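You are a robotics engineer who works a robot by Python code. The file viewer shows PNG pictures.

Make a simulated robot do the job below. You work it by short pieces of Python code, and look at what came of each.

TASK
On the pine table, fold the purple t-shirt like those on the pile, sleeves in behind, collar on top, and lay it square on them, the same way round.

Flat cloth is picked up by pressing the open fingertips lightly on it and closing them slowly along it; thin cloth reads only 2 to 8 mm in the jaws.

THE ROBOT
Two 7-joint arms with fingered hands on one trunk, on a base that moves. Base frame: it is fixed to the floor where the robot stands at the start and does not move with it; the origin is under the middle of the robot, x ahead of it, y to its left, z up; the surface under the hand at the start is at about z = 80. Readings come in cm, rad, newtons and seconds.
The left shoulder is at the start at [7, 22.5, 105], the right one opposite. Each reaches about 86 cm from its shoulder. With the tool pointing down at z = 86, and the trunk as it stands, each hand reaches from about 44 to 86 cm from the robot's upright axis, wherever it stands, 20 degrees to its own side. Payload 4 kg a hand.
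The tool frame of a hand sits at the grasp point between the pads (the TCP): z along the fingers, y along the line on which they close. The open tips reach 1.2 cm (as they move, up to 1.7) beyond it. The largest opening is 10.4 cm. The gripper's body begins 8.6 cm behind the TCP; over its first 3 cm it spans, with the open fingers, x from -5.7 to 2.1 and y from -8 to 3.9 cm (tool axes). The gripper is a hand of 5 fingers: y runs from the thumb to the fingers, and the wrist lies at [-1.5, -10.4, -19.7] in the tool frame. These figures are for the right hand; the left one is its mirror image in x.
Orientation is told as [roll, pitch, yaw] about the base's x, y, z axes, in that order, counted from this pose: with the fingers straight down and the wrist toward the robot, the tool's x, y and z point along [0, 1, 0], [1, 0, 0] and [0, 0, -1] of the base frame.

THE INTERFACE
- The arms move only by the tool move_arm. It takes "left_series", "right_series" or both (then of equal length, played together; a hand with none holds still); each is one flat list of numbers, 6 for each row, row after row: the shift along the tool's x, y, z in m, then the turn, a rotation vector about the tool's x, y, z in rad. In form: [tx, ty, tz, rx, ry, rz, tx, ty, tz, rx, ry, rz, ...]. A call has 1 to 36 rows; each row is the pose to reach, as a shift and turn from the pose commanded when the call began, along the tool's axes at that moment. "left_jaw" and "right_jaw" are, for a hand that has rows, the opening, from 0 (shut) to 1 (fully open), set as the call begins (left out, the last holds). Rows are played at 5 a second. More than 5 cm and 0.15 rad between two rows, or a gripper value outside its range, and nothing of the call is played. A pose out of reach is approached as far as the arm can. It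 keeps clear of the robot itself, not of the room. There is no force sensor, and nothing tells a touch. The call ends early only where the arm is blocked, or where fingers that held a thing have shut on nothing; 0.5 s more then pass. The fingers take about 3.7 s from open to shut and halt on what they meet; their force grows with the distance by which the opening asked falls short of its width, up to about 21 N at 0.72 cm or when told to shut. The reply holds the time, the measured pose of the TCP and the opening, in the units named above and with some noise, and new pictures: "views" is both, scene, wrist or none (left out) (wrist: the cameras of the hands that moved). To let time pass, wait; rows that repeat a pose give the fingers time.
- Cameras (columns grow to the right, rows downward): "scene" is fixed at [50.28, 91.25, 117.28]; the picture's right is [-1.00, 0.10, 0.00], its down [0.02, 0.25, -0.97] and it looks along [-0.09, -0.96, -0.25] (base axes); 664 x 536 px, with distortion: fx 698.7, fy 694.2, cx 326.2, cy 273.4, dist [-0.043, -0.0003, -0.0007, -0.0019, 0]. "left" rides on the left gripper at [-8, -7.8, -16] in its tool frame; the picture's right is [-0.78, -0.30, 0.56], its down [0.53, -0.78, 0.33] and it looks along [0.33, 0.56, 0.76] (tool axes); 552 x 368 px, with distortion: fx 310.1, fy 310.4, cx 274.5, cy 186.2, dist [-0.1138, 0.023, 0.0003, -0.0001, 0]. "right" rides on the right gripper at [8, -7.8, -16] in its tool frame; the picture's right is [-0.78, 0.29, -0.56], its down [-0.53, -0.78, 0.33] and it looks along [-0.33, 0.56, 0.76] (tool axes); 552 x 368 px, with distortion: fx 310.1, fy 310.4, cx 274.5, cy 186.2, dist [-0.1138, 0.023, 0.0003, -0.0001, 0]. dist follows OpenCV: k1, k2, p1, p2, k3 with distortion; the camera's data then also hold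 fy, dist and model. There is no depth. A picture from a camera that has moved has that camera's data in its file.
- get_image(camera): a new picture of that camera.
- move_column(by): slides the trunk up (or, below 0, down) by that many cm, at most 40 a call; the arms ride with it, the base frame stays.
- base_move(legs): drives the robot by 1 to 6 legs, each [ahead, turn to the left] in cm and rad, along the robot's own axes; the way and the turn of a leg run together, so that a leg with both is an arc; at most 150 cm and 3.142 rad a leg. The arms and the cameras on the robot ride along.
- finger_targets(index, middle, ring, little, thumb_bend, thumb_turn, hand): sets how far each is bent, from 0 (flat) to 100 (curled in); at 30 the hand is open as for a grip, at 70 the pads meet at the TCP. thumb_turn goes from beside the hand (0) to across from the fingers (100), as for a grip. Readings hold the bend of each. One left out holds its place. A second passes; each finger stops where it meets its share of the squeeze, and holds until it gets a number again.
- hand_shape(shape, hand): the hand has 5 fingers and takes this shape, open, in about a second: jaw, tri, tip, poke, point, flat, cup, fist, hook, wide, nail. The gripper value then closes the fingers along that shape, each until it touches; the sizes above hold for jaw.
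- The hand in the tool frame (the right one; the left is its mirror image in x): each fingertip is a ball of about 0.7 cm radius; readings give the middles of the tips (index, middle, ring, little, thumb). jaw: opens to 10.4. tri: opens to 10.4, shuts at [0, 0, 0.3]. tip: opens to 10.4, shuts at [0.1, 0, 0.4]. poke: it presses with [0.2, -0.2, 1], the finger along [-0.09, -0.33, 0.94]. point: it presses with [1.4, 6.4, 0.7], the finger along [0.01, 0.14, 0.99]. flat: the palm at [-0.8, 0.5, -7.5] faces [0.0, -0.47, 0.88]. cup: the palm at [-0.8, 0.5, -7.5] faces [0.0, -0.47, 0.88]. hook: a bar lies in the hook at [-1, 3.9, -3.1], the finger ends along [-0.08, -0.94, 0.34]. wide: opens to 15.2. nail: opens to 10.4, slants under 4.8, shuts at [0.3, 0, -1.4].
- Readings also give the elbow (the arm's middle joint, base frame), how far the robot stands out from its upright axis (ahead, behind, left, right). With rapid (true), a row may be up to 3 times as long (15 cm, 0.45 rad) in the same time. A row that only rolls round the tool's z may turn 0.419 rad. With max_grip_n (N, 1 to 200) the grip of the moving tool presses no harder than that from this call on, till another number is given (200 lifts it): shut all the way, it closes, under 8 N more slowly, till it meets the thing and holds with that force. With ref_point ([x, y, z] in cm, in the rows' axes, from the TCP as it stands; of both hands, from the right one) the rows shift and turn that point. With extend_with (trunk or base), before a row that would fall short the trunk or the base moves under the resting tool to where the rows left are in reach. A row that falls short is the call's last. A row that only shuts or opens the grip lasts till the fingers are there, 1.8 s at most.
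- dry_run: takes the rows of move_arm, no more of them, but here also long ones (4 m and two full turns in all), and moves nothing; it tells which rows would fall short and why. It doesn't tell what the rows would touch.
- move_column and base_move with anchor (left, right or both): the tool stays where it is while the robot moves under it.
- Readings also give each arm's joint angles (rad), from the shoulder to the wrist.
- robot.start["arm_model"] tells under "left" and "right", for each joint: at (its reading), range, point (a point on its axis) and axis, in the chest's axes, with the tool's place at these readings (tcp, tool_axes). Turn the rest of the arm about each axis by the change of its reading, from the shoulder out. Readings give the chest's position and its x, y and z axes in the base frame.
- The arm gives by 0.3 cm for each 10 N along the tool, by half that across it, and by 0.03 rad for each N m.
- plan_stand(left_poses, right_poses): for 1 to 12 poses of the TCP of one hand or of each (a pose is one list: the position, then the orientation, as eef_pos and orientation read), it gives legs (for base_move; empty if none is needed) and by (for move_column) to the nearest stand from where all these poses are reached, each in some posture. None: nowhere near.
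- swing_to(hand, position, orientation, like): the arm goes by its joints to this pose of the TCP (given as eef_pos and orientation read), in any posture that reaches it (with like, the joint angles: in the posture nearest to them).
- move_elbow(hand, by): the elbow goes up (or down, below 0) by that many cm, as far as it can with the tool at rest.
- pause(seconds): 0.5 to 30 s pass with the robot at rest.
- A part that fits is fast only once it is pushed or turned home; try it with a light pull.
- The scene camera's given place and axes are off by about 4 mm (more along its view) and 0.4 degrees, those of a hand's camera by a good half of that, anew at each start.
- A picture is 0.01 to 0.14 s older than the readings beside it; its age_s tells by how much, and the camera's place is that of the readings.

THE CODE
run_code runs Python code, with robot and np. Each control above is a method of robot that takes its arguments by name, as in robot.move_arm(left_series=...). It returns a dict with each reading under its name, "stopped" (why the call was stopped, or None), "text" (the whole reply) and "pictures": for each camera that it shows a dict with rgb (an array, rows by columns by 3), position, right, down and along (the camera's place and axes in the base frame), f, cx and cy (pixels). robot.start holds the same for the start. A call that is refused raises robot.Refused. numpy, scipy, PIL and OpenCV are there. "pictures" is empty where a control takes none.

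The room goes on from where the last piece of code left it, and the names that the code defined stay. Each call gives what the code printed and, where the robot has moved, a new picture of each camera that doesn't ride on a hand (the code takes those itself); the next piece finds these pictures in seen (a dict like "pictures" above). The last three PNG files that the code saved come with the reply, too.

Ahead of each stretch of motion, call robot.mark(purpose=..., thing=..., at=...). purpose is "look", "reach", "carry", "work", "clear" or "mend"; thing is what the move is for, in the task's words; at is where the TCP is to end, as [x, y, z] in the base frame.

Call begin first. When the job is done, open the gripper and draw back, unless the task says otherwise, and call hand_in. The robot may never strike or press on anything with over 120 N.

Request:
begin()

```text
The code runs in /workdir/runs/start0.
time: 0.0
left_eef_pos: [42.06, 43.08, 102.05]
left_orientation: [0.0, 0.0, 0.0]
left_grip_width: 10.37
left_shape: jaw
left_bend: [30.0, 30.0, 30.0, 30.0, 30.0, 97.0]
left_fingertips: [[-0.63, 5.78, 0.31], [1.11, 5.86, 0.36], [2.82, 5.98, 0.02], [4.32, 5.67, -1.9], [-0.05, -5.97, 0.16]]
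left_joint angles: [0.286, 1.461, 0.387, 2.033, 1.491, -1.641, 0.421]
left_elbow: [9.6, 55.4, 102.7]
right_eef_pos: [60.89, -4.76, 108.43]
right_orientation: [0.0, 0.002, 0.0]
right_grip_width: 10.37
right_shape: jaw
right_bend: [30.0, 30.0, 30.0, 30.0, 30.0, 97.0]
right_fingertips: [[0.68, 5.85, 0.28], [-1.12, 5.91, 0.41], [-2.78, 5.85, -0.05], [-4.37, 5.77, -1.95], [0.0, -5.88, 0.13]]
right_joint angles: [1.934, 0.337, -1.375, 1.382, -1.85, 1.618, -2.128]
right_elbow: [36.6, -31.6, 116.6]
trunk travel left (down, up): [-54.5, 39.5]
robot x, y, heading: [0.2, -0.22, -0.001]
stands out: [68.0, 27.0, 62.0, 39.0]
chest position: [0.02, 0.0, 104.96]
chest axes: [[1.0, 0.0, -0.0002], [0.0, 1.0, -0.0002], [0.0002, 0.0002, 1.0]]
at 0 s; pictures: scene
```

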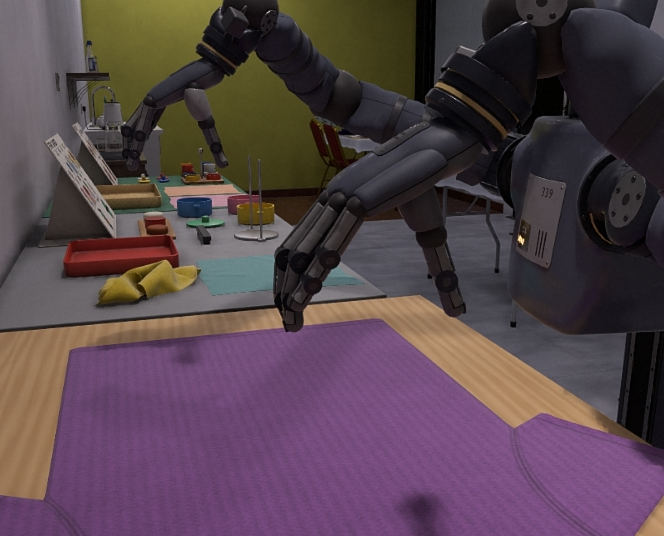

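```python
from PIL import Image
import json
print(robot.start.keys())
for c in ['scene','left','right']:
    r=robot.get_image(camera=c)
    p=r['pictures'][c]
    print(c,{k:v for k,v in p.items() if k!='rgb'})
    im=Image.fromarray(p['rgb']); im=im.resize((im.width*2,im.height*2),Image.LANCZOS); im.save(f'{c}0.png')
    globals()['p0_'+c]=p
print(robot.start['arm_model'])
print(r['text'])
```

```text
dict_keys(['stopped', 'text', 'time', 'left_eef_pos', 'left_orientation', 'left_grip_width', 'left_shape', 'left_bend', 'left_fingertips', 'left_joint angles', 'left_elbow', 'right_eef_pos', 'right_orientation', 'right_grip_width', 'right_shape', 'right_bend', 'right_fingertips', 'right_joint angles', 'right_elbow', 'trunk travel left (down, up)', 'robot x, y, heading', 'stands out', 'chest position', 'chest axes', 'pictures', 'arm_model'])
scene {'position': array([ 50.28,  91.25, 117.28]), 'right': array([-0.9954,  0.0956,  0.    ]), 'down': array([ 0.024 ,  0.25  , -0.9679]), 'along': array([-0.0926, -0.9635, -0.2512]), 'f': 698.7, 'cx': 326.2, 'cy': 273.4, 'fy': 694.2, 'dist': array([-0.043 , -0.0003, -0.0007, -0.0019,  0.    ]), 'model': 'radial', 'age_s': 0.051}
left {'position': array([ 34.33,  35.05, 117.98]), 'right': array([-0.297 , -0.7765, -0.5557]), 'down': array([-0.7767,  0.5351, -0.3325]), 'along': array([ 0.5555,  0.3328, -0.762 ]), 'f': 310.1, 'cx': 274.5, 'cy': 186.2, 'fy': 310.4, 'dist': array([-1.138e-01,  2.300e-02,  3.000e-04, -1.000e-04,  0.000e+00]), 'model': 'radial', 'age_s': 0.052}
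right {'position': array([ 53.11,   3.27, 124.35]), 'right': array([ 0.2952, -0.7767,  0.5566]), 'down': array([-0.7783, -0.5333, -0.3314]), 'along': array([ 0.5541, -0.3353, -0.7619]), 'f': 310.1, 'cx': 274.5, 'cy': 186.2, 'fy': 310.4, 'dist': array([-1.138e-01,  2.300e-02,  3.000e-04, -1.000e-04,  0.000e+00]), 'model': 'radial', 'age_s': 0.038}
{'left': {'at': [0.28658, 1.46084, 0.38694, 2.03401, 1.49034, -1.64009, 0.4208], 'range': [[-1.15192, 2.96706], [-0.40143, 2.56563], [-2.56563, 2.56563], [0.03491, 2.51327], [-2.86234, 2.86234], [-2.00713, 2.00713], [-3.00197, 3.00197]], 'point': [[6.98, 15.48, 0.01], [6.98, 22.48, 0.01], [7.29, 32.32, -1.03], [9.57, 55.37, -2.22], [17.13, 53.14, 4.14], [31.59, 44.56, 16.85], [34.9, 44.56, 12.46]], 'axis': [[0.0, -1.0, -0.0002], [0.9592, 0.0, 0.2828], [-0.0311, -0.994, 0.1052], [0.6223, -0.1016, -0.7762], [-0.6859, 0.4072, -0.6032], [-0.326, -0.9129, -0.2456], [-0.6016, 0.0, 0.7988]], 'slides': [False, False, False, False, False, False, False], 'tcp': [42.03, 43.06, -2.88], 'tool_axes': [[-0.0003, 1.0, -0.0002], [1.0, 0.0003, -0.0002], [-0.0002, -0.0002, -1.0]]}, 'right': {'at': [1.93452, 0.33685, -1.37497, 1.383, -1.8504, 1.6174, -2.12703], 'range': [[-1.15192, 2.96706], [-0.40143, 2.56563], [-2.56563, 2.56563], [0.03491, 2.51327], [-2.86234, 2.86234], [-2.00713, 2.00713], [-3.00197, 3.00197]], 'point': [[6.98, -15.52, 0.01], [6.98, -22.52, 0.0], [15.72, -25.79, 3.33], [36.56, -31.57, 11.68], [42.11, -24.16, 15.75], [50.42, -6.29, 23.23], [53.73, -6.29, 18.83]], 'axis': [[0.0, -1.0, -0.0002], [0.3558, 0.0002, -0.9345], [0.882, -0.3305, 0.3358], [-0.4092, -0.1839, 0.8937], [0.3942, 0.8478, 0.3549], [-0.6781, 0.5289, -0.5103], [0.6013, -0.0001, -0.799]], 'slides': [False, False, False, False, False, False, False], 'tcp': [60.86,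 -4.79, 3.5], 'tool_axes': [[0.0009, 1.0, 0.0005], [1.0, -0.0009, -0.0007], [-0.0007, 0.0005, -1.0]]}}
taken
at 0 s; pictures: scene0.png, left0.png, right0.png
```

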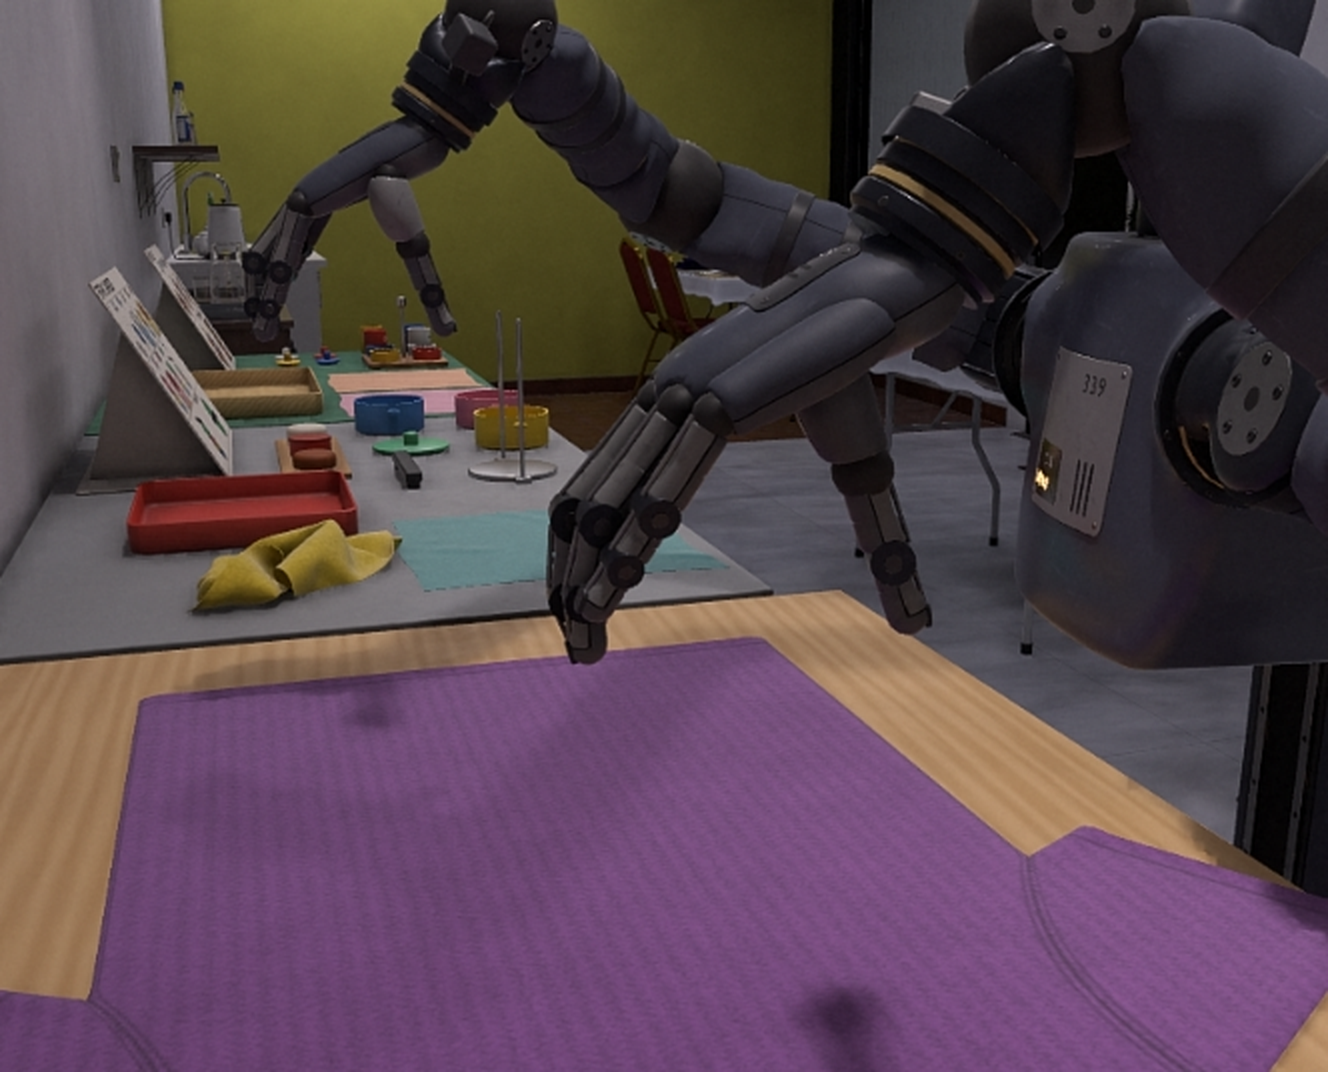

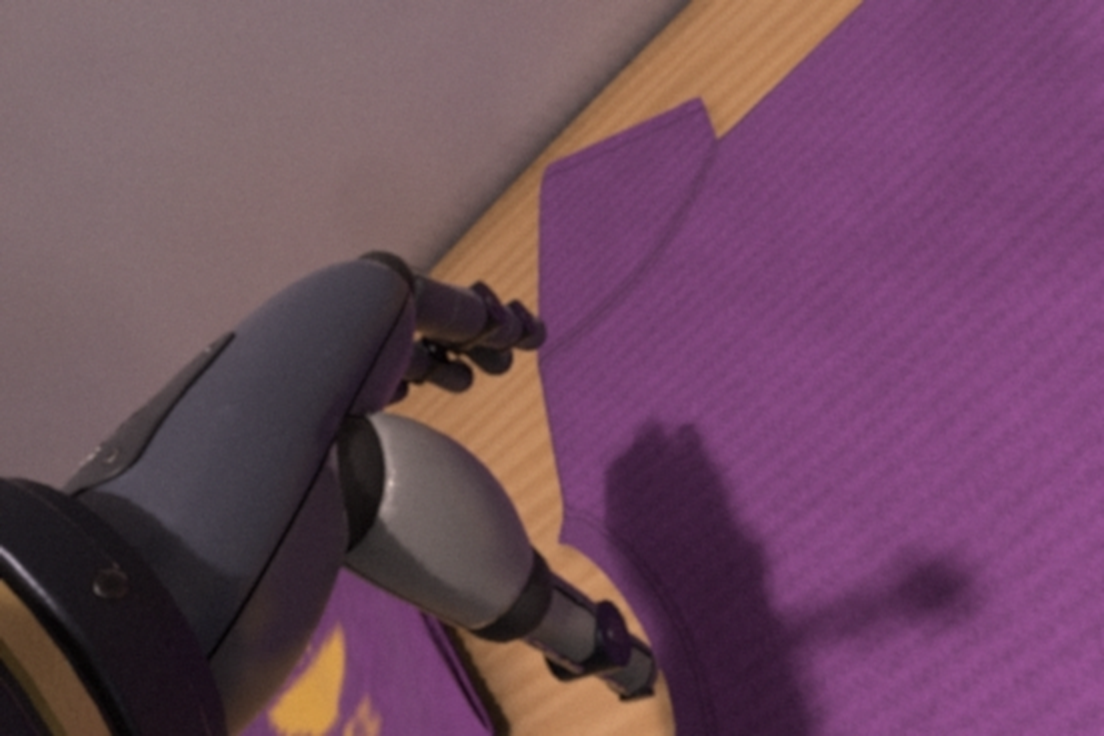

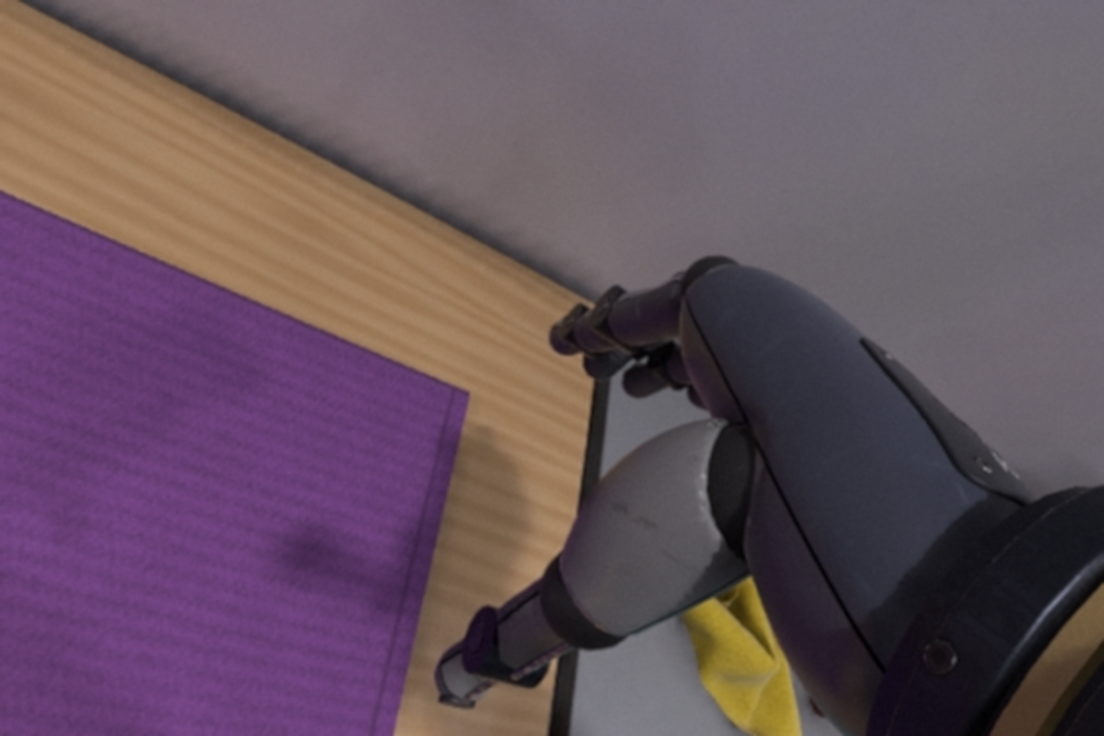

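```python
import cv2
from scipy.spatial.transform import Rotation as Rot
def K(p): return np.array([[p['f'],0,p['cx']],[0,p['fy'],p['cy']],[0,0,1.]])
def proj(p,P):
    P=np.asarray(P,float).reshape(-1,3)
    R=np.array([p['right'],p['down'],p['along']])
    c=(P-p['position'])@R.T
    z=c[:,2]; zz=np.where(z>1e-3,z,1e-3)
    x=c[:,0]/zz;y=c[:,1]/zz
    k1,k2,p1,p2,k3=p['dist']
    r2=x*x+y*y
    d=1+k1*r2+k2*r2*r2+k3*r2**3
    xd=x*d+2*p1*x*y+p2*(r2+2*x*x); yd=y*d+p1*(r2+2*y*y)+2*p2*x*y
    u=p['f']*xd+p['cx'];v=p['fy']*yd+p['cy']
    bad=(z<=1e-3)|(r2>2.2)
    u[bad]=-1e4;v[bad]=-1e4
    return np.stack([u,v],1)
def ray(p,u,v):
    n=cv2.undistortPointsIter(np.array([[[u,v]]],float),K(p),np.asarray(p['dist'],float),None,None,(3,100,1e-9))[0,0]
    d=n[0]*p['right']+n[1]*p['down']+p['along']
    return d/np.linalg.norm(d)
def hit(p,u,v,z=80):
    d=ray(p,u,v); return p['position']+d*(z-p['position'][2])/d[2]
def tri(obs):
    A=np.zeros((3,3));b=np.zeros(3)
    for p,u,v in obs:
        d=ray(p,u,v);M=np.eye(3)-np.outer(d,d);A+=M;b+=M@p['position']
    X=np.linalg.solve(A,b)
    return X,[np.round(proj(p,X)[0]-[u,v],1) for p,u,v in obs]
def ortho(p,z=80,xr=(10,100),yr=(-35,95),s=9,grid=True):
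    # picture: up = +x, left = +y
    xs=np.arange(xr[1],xr[0],-1/s); ys=np.arange(yr[1],yr[0],-1/s)
    X,Y=np.meshgrid(xs,ys,indexing='ij')
    uv=proj(p,np.stack([X.ravel(),Y.ravel(),np.full(X.size,z)],1)).reshape(X.shape+(2,)).astype(np.float32)
    o=cv2.remap(p['rgb'],uv[...,0],uv[...,1],cv2.INTER_CUBIC)
    if grid: o=drawgrid(o,xr,yr,s)
    return o
def drawgrid(o,xr,yr,s,step=10):
    o=np.ascontiguousarray(o); g=o.copy()
    for x in range(int(np.ceil(xr[0]/step))*step,int(xr[1])+1,step):
        r=int(round((xr[1]-x)*s)); cv2.line(g,(0,r),(o.shape[1],r),(255,255,255),1)
    for y in range(int(np.ceil(yr[0]/step))*step,int(yr[1])+1,step):
        c=int(round((yr[1]-y)*s)); cv2.line(g,(c,0),(c,o.shape[0]),(255,255,255),1)
    o=cv2.addWeighted(o,0.75,g,0.25,0)
    for x in range(int(np.ceil(xr[0]/step))*step,int(xr[1])+1,step):
        r=int(round((xr[1]-x)*s)); cv2.putText(o,f'x{x}',(2,r-2),0,0.45,(0,255,0),1)
    for y in range(int(np.ceil(yr[0]/step))*step,int(yr[1])+1,step):
        c=int(round((yr[1]-y)*s)); cv2.putText(o,f'y{y}',(c+2,12),0,0.45,(0,255,0),1)
    return o
for c in ['scene','left','right']:
    Image.fromarray(ortho(globals()['p0_'+c])).save(f'o_{c}.png')
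print('hem far corner',tri([(p0_scene,141/2,701/2),(p0_right,469/2,393/2)]))
print('armpit far',tri([(p0_scene,91/2,998/2),(p0_left,718/2,139/2)]))
```

```text
hem far corner (array([ 79.03958979, -10.0715259 ,  79.74825716]), [array([0.4, 0.2]), array([ 0.1, -0.2])])
armpit far (array([71.35116251, 30.72238103, 79.94310107]), [array([-1., -1.]), array([0.4, 0.8])])
at 0 s; pictures: o_scene.png, o_left.png, o_right.png
```

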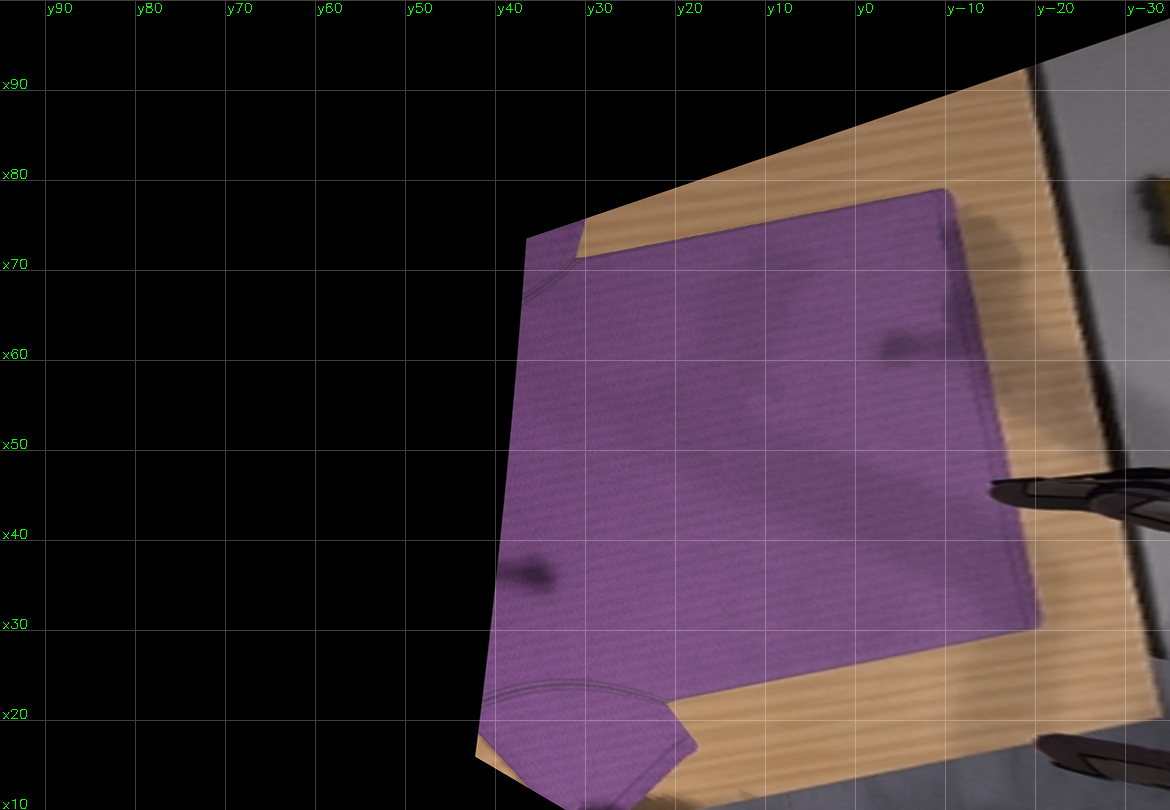

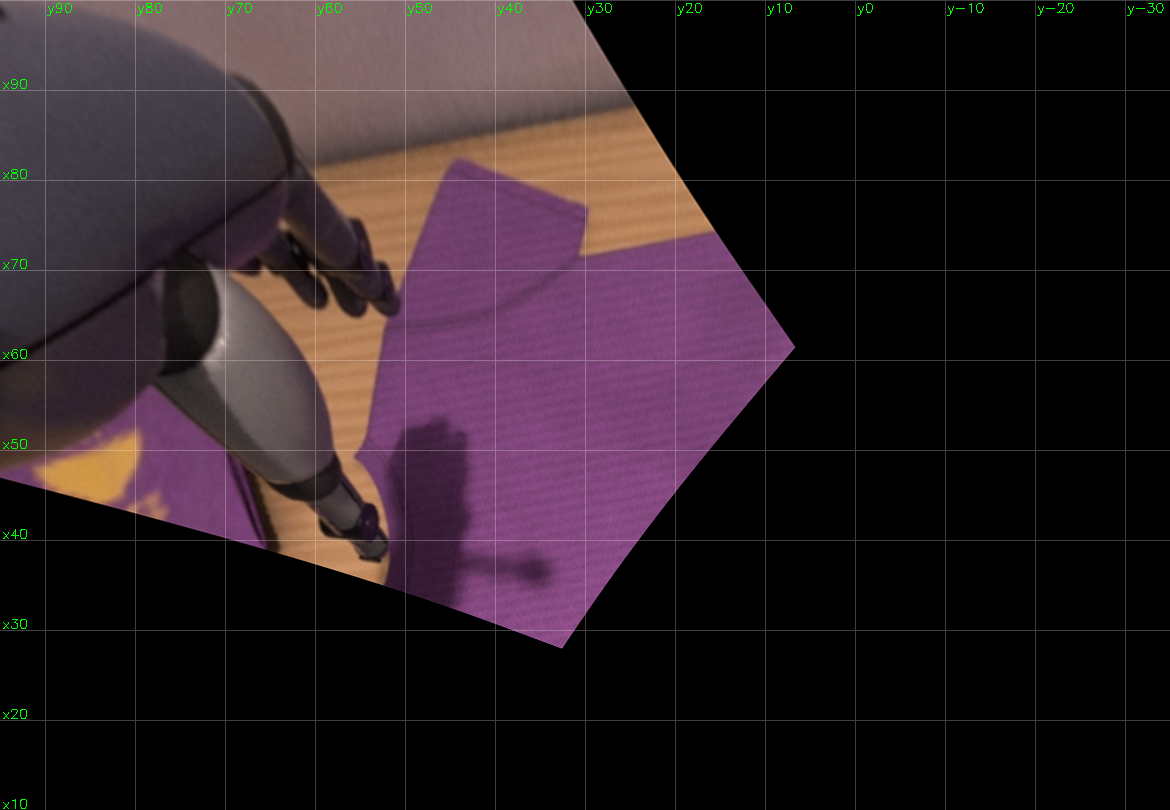

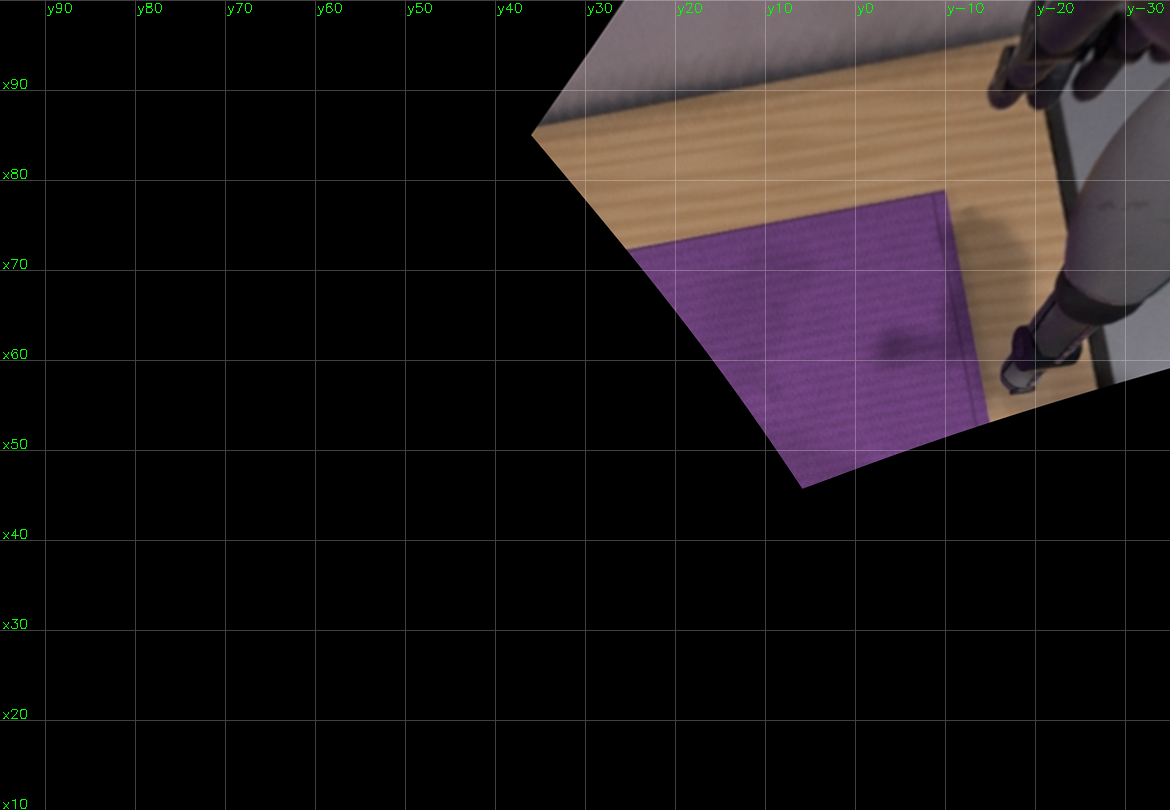

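```python
R0=np.array([[0,1,0],[1,0,0],[0,0,-1.]]).T
def Rof(rpy): return Rot.from_euler('xyz',rpy).as_matrix()@R0
def rpyof(R): return Rot.from_matrix(R@R0.T).as_euler('xyz')
CAM={}
for h in ['left','right']:
    p=globals()['p0_'+h]; R=Rof(robot.start[h+'_orientation']); P=np.array(robot.start[h+'_eef_pos'])
    CAM[h]=dict(pos=R.T@(p['position']-P),right=R.T@p['right'],down=R.T@p['down'],along=R.T@p['along'])
def fakecam(h,P,R):
    p=dict(globals()['p0_'+h]); c=CAM[h]
    p.update(position=np.array(P)+R@c['pos'],right=R@c['right'],down=R@c['down'],along=R@c['along']); return p
pile0=np.array([[58,72,84],[46,102,84],[18,91,84],[30,61,84]])
ims=[]
for P,rpy in [((40,62,112),(0,0,1.2)),((36,68,112),(0,0,1.4)),((34,70,115),(0,0.2,1.3)),((30,72,115),(0,0,1.0))]:
    c=fakecam('left',P,Rof(rpy)); uv=proj(c,pile0)
    im=p0_left['rgb'].copy(); cv2.polylines(im,[uv.astype(np.int32)],True,(0,255,0),2); ims.append(im)
    print(P,rpy,c['position'].round(1),uv.round())
Image.fromarray(np.vstack([np.hstack(ims[:2]),np.hstack(ims[2:])])).save('cand.png')
import inspect
print([m for m in dir(robot) if not m.startswith('_')])
```

```text
(40, 62, 112) (0, 0, 1.2) [ 44.7  51.9 127.9] [[418. 143.]
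 [262. 125.]
 [205. 260.]
 [350. 342.]]
(36, 68, 112) (0, 0, 1.4) [ 42.6  59.  127.9] [[505. 153.]
 [319.  99.]
 [239. 235.]
 [389. 356.]]
(34, 70, 115) (0, 0.2, 1.3) [ 40.6  63.6 132.1] [[483. 115.]
 [296.  76.]
 [236. 223.]
 [403. 311.]]
(30, 72, 115) (0, 0, 1.0) [ 32.6  61.2 130.9] [[486. 116.]
 [301. 132.]
 [268. 284.]
 [476. 331.]]
['Refused', 'start']
at 0 s; pictures: cand.png
```

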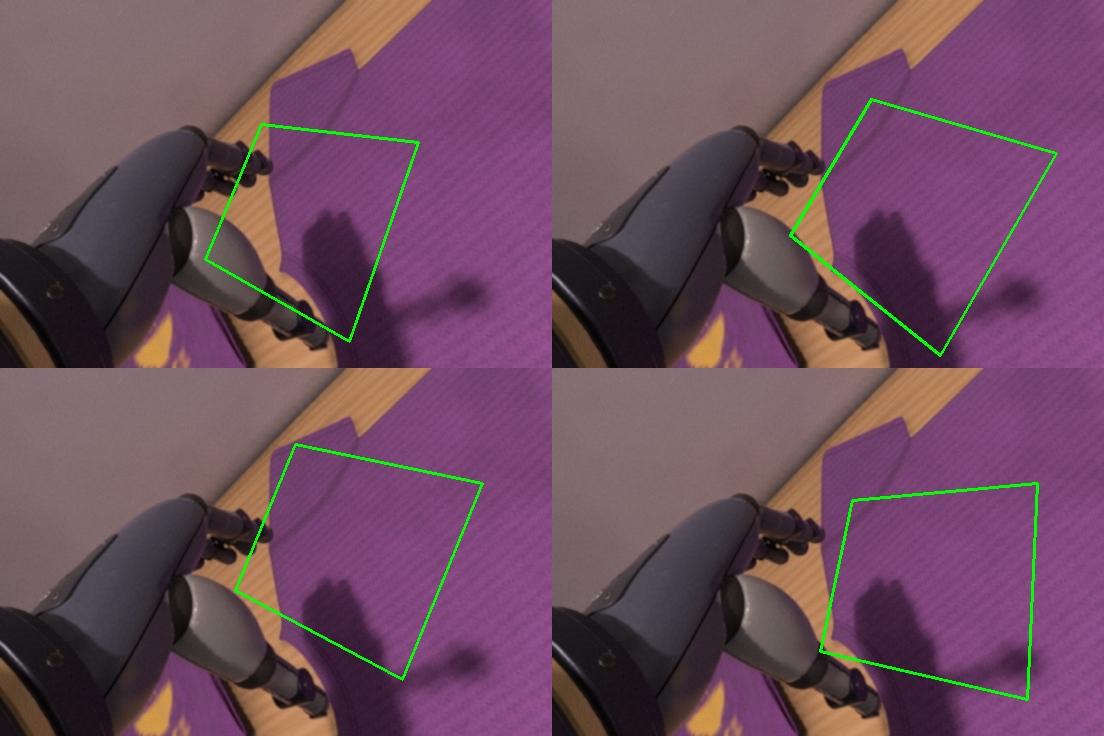

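```python
from scipy.spatial.transform import Slerp
CMD={h:(np.array(robot.start[h+'_eef_pos'],float),Rof(robot.start[h+'_orientation'])) for h in ['left','right']}
LAST=robot.start
def sync(r,hands=('left','right')):
    for h in hands: CMD[h]=(np.array(r[h+'_eef_pos'],float),Rof(r[h+'_orientation']))
def rows(h,poses,start=None):
    P0,Rr=start or CMD[h]; out=[]
    for P,R in poses:
        out+=list(Rr.T@(np.asarray(P)-P0)/100)+list(Rot.from_matrix(Rr.T@R).as_rotvec())
    return [float(x) for x in out]
def lerp(a,b,t):
    return (a[0]*(1-t)+b[0]*t, a[1]@Rot.from_rotvec(t*Rot.from_matrix(a[1].T@b[1]).as_rotvec()).as_matrix())
def ang(Ra,Rb): return np.linalg.norm(Rot.from_matrix(Ra.T@Rb).as_rotvec())
def seg(a,b,n=None,step=4.0,astep=0.12):
    a=(np.asarray(a[0],float),a[1]);b=(np.asarray(b[0],float),b[1])
    if n is None: n=max(1,int(np.ceil(max(np.linalg.norm(b[0]-a[0])/step,ang(a[1],b[1])/astep))))
    return [lerp(a,b,(i+1)/n) for i in range(n)]
def brief(r):
    print('t',r['time'],'stopped',r['stopped'])
    for h in ['left','right']:
        print(' ',h,r[h+'_eef_pos'],r[h+'_orientation'],'w',r[h+'_grip_width'],'q',r[h+'_joint angles'],'elb',r[h+'_elbow'],'| err',(np.array(r[h+'_eef_pos'])-CMD[h][0]).round(2))
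    print('  base',r['robot x, y, heading'],'chest',r['chest position'])
def go(left=None,right=None,lj=None,rj=None,views=None,**kw):
    global LAST
    a={}
    if left is not None: a['left_series']=rows('left',left)
    if right is not None: a['right_series']=rows('right',right)
    if lj is not None: a['left_jaw']=lj
    if rj is not None: a['right_jaw']=rj
    if views: a['views']=views
    r=robot.move_arm(**a,**kw); LAST=r
    if left is not None: CMD['left']=(np.asarray(left[-1][0],float),left[-1][1])
    if right is not None: CMD['right']=(np.asarray(right[-1][0],float),right[-1][1])
    brief(r)
    if r['stopped']: print(r['text'])
    return r
def dry(left=None,right=None):
    a={}
    if left is not None: a['left_series']=rows('left',left)
    if right is not None: a['right_series']=rows('right',right)
    r=robot.dry_run(**a); print(r['text']); return r
def show(p,name,k=2):
    im=Image.fromarray(p['rgb']); im.resize((im.width*k,im.height*k),Image.LANCZOS).save(name)
look1=seg(CMD['left'],((31,70,113),Rof((0,0,1.05))))
r=dry(left=look1)
```

```text
left hand would fall short: row 9 (row 9: joint 1, 6 at its end (1 is at the shoulder); short by 2.6 cm and 0.087 rad; another posture of the arm reaches the last pose; with extend_with the robot looks for a place from which the rows are in reach)
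left fingertips at the last pose, as now bent (base frame): [[34.4, 74.7, 112.7], [33.0, 75.6, 112.6], [31.5, 76.6, 113.0], [30.1, 77.1, 114.9], [28.0, 64.9, 112.8]]
at 0 s; pictures: scene
```

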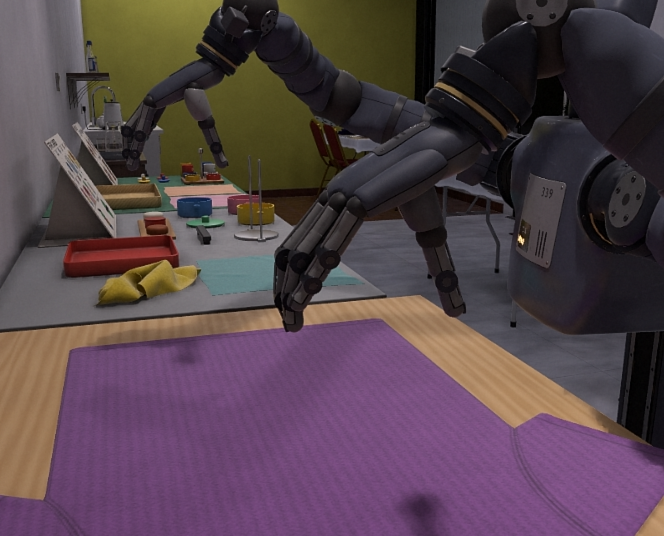

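```python
from scipy.optimize import least_squares
AM=robot.start['arm_model']
def fk(h,q,full=False):
    m=AM[h]; R=np.eye(3); t=np.zeros(3); pts=[];axs=[]
    for i in range(7):
        a=np.array(m['axis'][i]); a/=np.linalg.norm(a); p=np.array(m['point'][i])
        pts.append(R@p+t); axs.append(R@a)
        Ri=Rot.from_rotvec(a*(q[i]-m['at'][i])).as_matrix()
        t=R@(p-Ri@p)+t; R=R@Ri
    P=R@np.array(m['tcp'])+t; Rt=R@np.array(m['tool_axes']).T
    return (P,Rt,np.array(pts),np.array(axs)) if full else (P,Rt)
def Rz(a): return Rot.from_euler('z',a).as_matrix()
def ik(h,P,R,q0,stand,iters=60,margin=0.06):
    # stand = (x,y,heading,chest z)
    Rb=Rz(stand[2]); Pc=Rb.T@(np.asarray(P,float)-[stand[0],stand[1],stand[3]]); Rc=Rb.T@R
    rg=np.array(AM[h]['range']); lo=rg[:,0]+margin; hi=rg[:,1]-margin; q=np.clip(np.array(q0,float),lo,hi); mid=(lo+hi)/2
    for it in range(iters):
        p,r,pts,axs=fk(h,q,True)
        e=np.r_[(Pc-p)/30,Rot.from_matrix(Rc@r.T).as_rotvec()]
        if np.linalg.norm(e)<2e-3 and it>1: break
        J=np.vstack([np.cross(axs,p-pts).T/30,axs.T])
        w=np.ones(7)
        for k in range(2):
            Jw=J*w; Jp=Jw.T@np.linalg.inv(Jw@Jw.T+1e-3*np.eye(6))
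            g=-0.1*((q-mid)/((hi-lo)/2))**5
            dq=w*(Jp@e+(np.eye(7)-Jp@Jw)@g*(it<10))
            blk=((q<=lo+1e-6)&(dq<0))|((q>=hi-1e-6)&(dq>0))
            if not blk.any(): break
            w[blk]=0
        n=np.abs(dq).max()
        if n>0.3: dq*=0.3/n
        q=np.clip(q+dq,lo,hi)
    p,r,pts,axs=fk(h,q,True)
    mg=min((q-rg[:,0]).min(),(rg[:,1]-q).min())
    return q,np.linalg.norm(Pc-p),ang(Rc,r),mg,Rb@pts[3]+[stand[0],stand[1],stand[3]]
for cz in [105,115,125,135]:
    q=robot.start['left_joint angles']
    a=(CMD['left'][0]+[0,0,cz-105],CMD['left'][1])
    for P,R in seg(a,((31,70,113),Rof((0,0,1.05)))):
        q,e,ea,mg,el=ik('left',P,R,q,(0,0,0,cz))
    print(cz,q.round(2),round(e,2),round(ea,3),round(mg,2),el.round())
for tgt in [((34,68,110),(0,0,1.1)),((34,68,108),(0,0,1.15)),((35,68,112),(0,-0.1,1.15)),((33,70,108),(0,0,1.1))]:
    print(tgt, proj(fakecam('left',tgt[0],Rof(tgt[1])),pile0).round().tolist())
    r=dry(left=seg(CMD['left'],(tgt[0],Rof(tgt[1]))))
```

```text
105 [-1.09  1.5   2.06  1.49  0.91 -1.95  0.48] 1.73 0.046 0.06 [  6.  56. 106.]
115 [-0.33  1.33  1.24  1.65  0.82 -1.94  0.51] 0.0 0.0 0.07 [  6.  55. 109.]
125 [-0.31  1.09  1.12  1.77  0.7  -1.81  0.5 ] 0.0 0.0 0.2 [  4.  53. 112.]
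135 [-0.35  0.89  1.01  1.8   0.6  -1.61  0.5 ] 0.0 0.0 0.4 [  1.  49. 116.]
((34, 68, 110), (0, 0, 1.1)) [[462.0, 117.0], [277.0, 120.0], [228.0, 272.0], [418.0, 345.0]]
every row is in reach
left fingertips at the last pose, as now bent (base frame): [[37.1, 72.9, 109.7], [35.7, 73.7, 109.6], [34.2, 74.6, 110.0], [32.7, 75.0, 111.9], [31.3, 62.7, 109.8]]
((34, 68, 108), (0, 0, 1.15)) [[470.0, 111.0], [278.0, 108.0], [221.0, 262.0], [411.0, 348.0]]
every row is in reach
left fingertips at the last pose, as now bent (base frame): [[36.9, 73.0, 107.7], [35.4, 73.8, 107.6], [33.9, 74.6, 108.0], [32.4, 74.9, 109.9], [31.6, 62.6, 107.8]]
((35, 68, 112), (0, -0.1, 1.15)) [[481.0, 150.0], [300.0, 141.0], [241.0, 285.0], [422.0, 375.0]]
every row is in reach
left fingertips at the last pose, as now bent (base frame): [[37.9, 73.0, 112.3], [36.4, 73.8, 112.2], [34.9, 74.6, 112.6], [33.3, 74.7, 114.5], [32.6, 62.6, 111.2]]
((33, 70, 108), (0, 0, 1.1)) [[480.0, 108.0], [281.0, 113.0], [229.0, 273.0], [435.0, 352.0]]
every row is in reach
left fingertips at the last pose, as now bent (base frame): [[36.1, 74.9, 107.7], [34.7, 75.7, 107.6], [33.2, 76.6, 108.0], [31.7, 77.0, 109.9], [30.3, 64.7, 107.8]]
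at 0 s; pictures: scene
```

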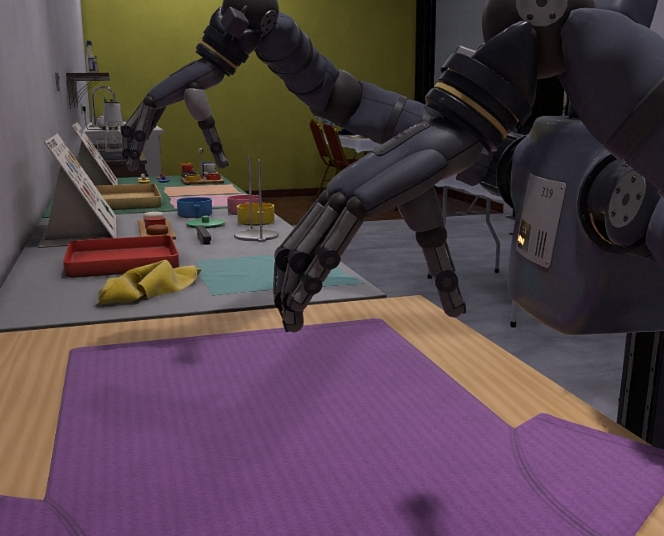

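```python
path=seg(CMD['left'],((33,70,109),Rof((0,0,1.1))),n=10)
robot.mark(purpose='look',thing='pile of folded t-shirts',at=[33,70,109])
r=go(left=path[:6],views='wrist'); pL1=r['pictures']['left']
r=go(left=path[6:],views='wrist'); pL2=robot.get_image(camera='left')['pictures']['left']
show(pL1,'a.png');show(pL2,'b.png')
Image.fromarray(ortho(pL2,z=83,xr=(5,85),yr=(35,125),s=11)).save('c.png')
```

```text
t 1.9 stopped None
  left [36.61, 59.23, 106.27] [0.002, 0.0, 0.658] w 10.37 q [0.264, 1.377, 0.691, 1.796, 1.049, -2.016, 0.482] elb [9.8, 55.1, 100.4] | err [-0.01 -0.    0.05]
  right [60.92, -4.77, 108.41] [0.0, 0.002, -0.002] w 10.37 q [1.934, 0.337, -1.375, 1.382, -1.85, 1.618, -2.128] elb [36.6, -31.5, 116.6] | err [ 0.03 -0.01 -0.02]
  base [0.2, -0.22, -0.001] chest [0.02, -0.01, 104.96]
t 3.1 stopped None
  left [32.95, 70.03, 108.98] [0.0, -0.002, 1.098] w 10.37 q [0.154, 1.504, 0.782, 1.492, 0.819, -1.988, 0.541] elb [8.5, 55.5, 104.3] | err [-0.05  0.03 -0.02]
  right [60.91, -4.73, 108.42] [0.0, 0.002, 0.0] w 10.37 q [1.936, 0.335, -1.374, 1.379, -1.85, 1.618, -2.129] elb [36.6, -31.5, 116.6] | err [ 0.02  0.03 -0.01]
  base [0.2, -0.22, -0.001] chest [0.02, 0.01, 104.83]
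at 3 s; pictures: scene, a.png, b.png, c.png
```

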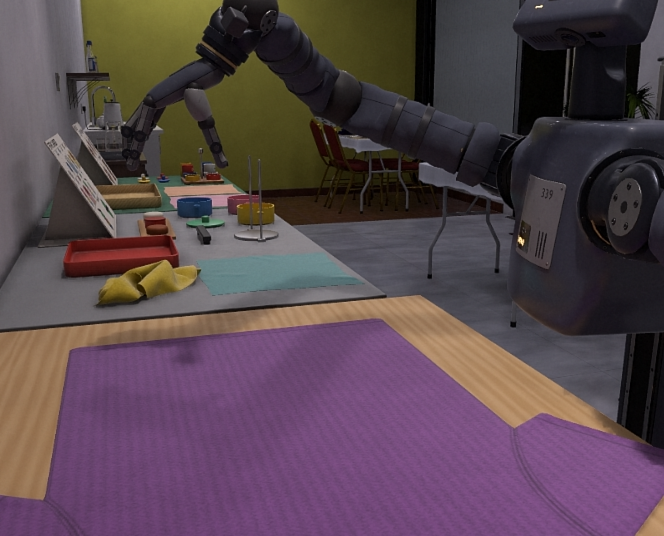

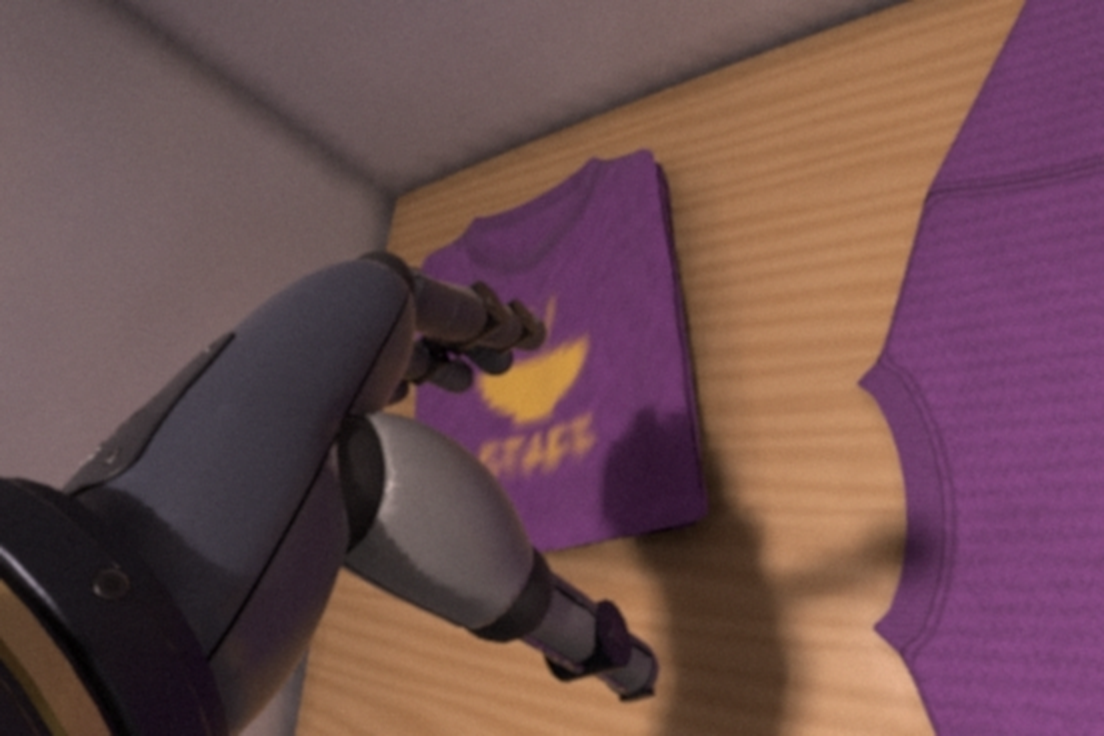

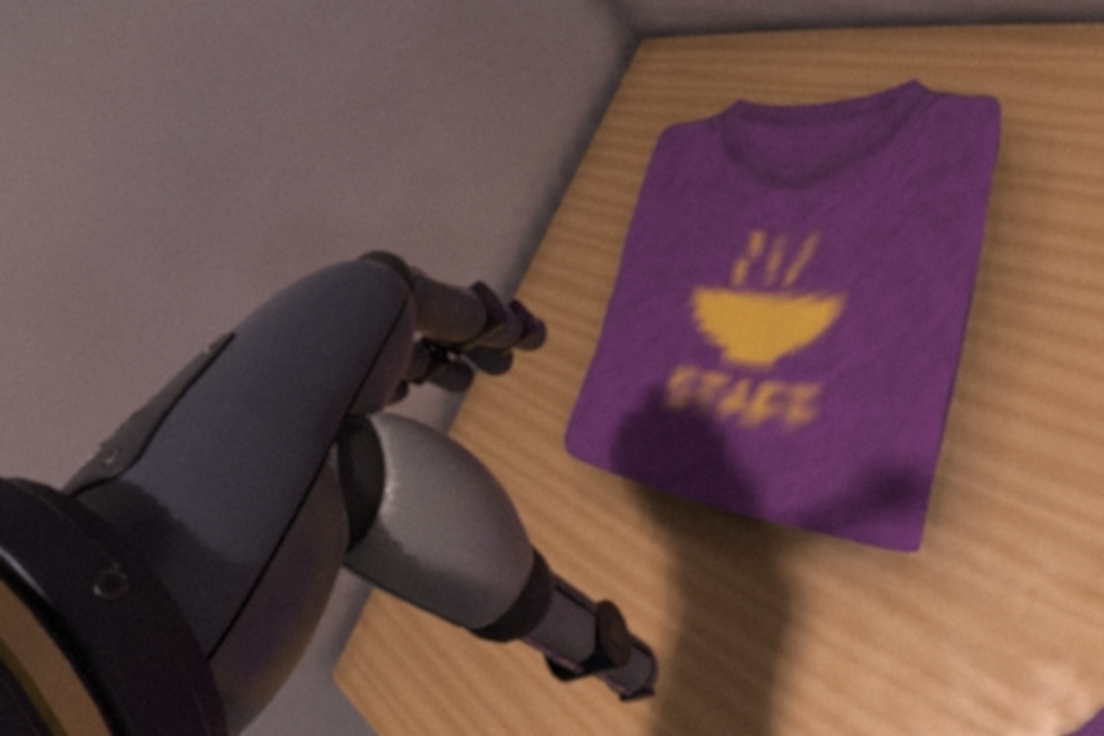

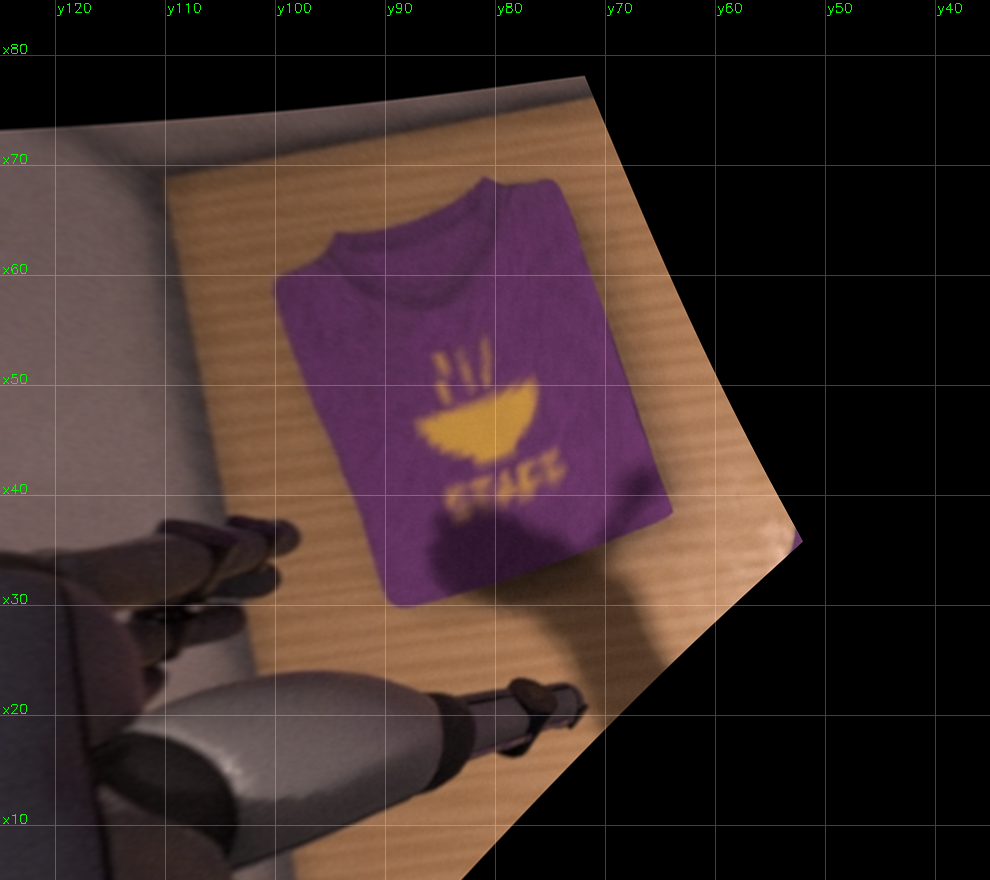

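```python
def crop(p,box,k=6):
    im=Image.fromarray(p['rgb']).crop(box); return im.resize((im.width*k,im.height*k),Image.BICUBIC)
def gam(im,g=0.65):
    a=np.asarray(im).astype(float)/255; return Image.fromarray((a**g*255).astype(np.uint8))
gam(crop(pL1,(190,60,390,290),5)).save('a.png')
gam(crop(pL2,(270,25,520,290),4)).save('b.png')
print('collar R',tri([(pL1,594/2,158/2),(pL2,915/2,80/2)]))
print('collar L',tri([(pL1,473/2,219/2),(pL2,738/2,100/2)]))
print('shoulder R',tri([(pL1,651/2,151/2),(pL2,997/2,98/2)]))
print('bottom R',tri([(pL1,704/2,518/2),(pL2,918/2,549/2)]))
print('bowl R',tri([(pL1,588/2,337/2),(pL2,845/2,294/2),(p0_left,340/2,626/2)]))
print('neck far',tri([(pL1,859/2,383/2),(p0_left,559/2,541/2)]), hit(pL1,859/2,383/2),'neck near',hit(pL1,874/2,628/2))
print('far shoulder',hit(pL1,927/2,196/2),hit(p0_left,541/2,358/2))
print('table corners',hit(pL2,643/2,38/2),hit(pL2,334/2,672/2),hit(p0_scene,843/2,590/2))
Image.fromarray(ortho(pL1,z=80,xr=(5,90),yr=(25,115),s=11)).save('c.png')
```

```text
collar R (array([70.29196825, 81.8122561 , 81.14744385]), [array([-0.,  0.]), array([ 0. , -0.1])])
collar L (array([64.49368138, 95.3112945 , 81.95471845]), [array([-0. ,  0.1]), array([ 0. , -0.1])])
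shoulder R (array([69.62574683, 75.16725158, 81.61345211]), [array([ 0. , -0.4]), array([-0.2,  0.4])])
bottom R (array([38.46628389, 63.90266797, 82.49779686]), [array([ 0.3, -1. ]), array([-0.8,  0.9])])
bowl R (array([51.04133136, 76.69478977, 82.34572447]), [array([-0.1, -0.2]), array([-0.3,  0.5]), array([ 0. , -0.3])])
neck far (array([49.41193254, 55.9968066 , 79.29135451]), [array([ 0.2, -0.6]), array([0.2, 0.6])]) [49.09726741 55.87651492 80.        ] neck near [33.98316569 53.09848564 80.        ]
far shoulder [63.17914157 52.58117333 80.        ] [63.6797563  51.84618233 80.        ]
table corners [ 71.12550456 113.72303042  80.        ] [-4.15164311 99.27205843 80.        ] [ 20.09143088 -33.64455364  80.        ]
at 3 s; pictures: a.png, b.png, c.png
```

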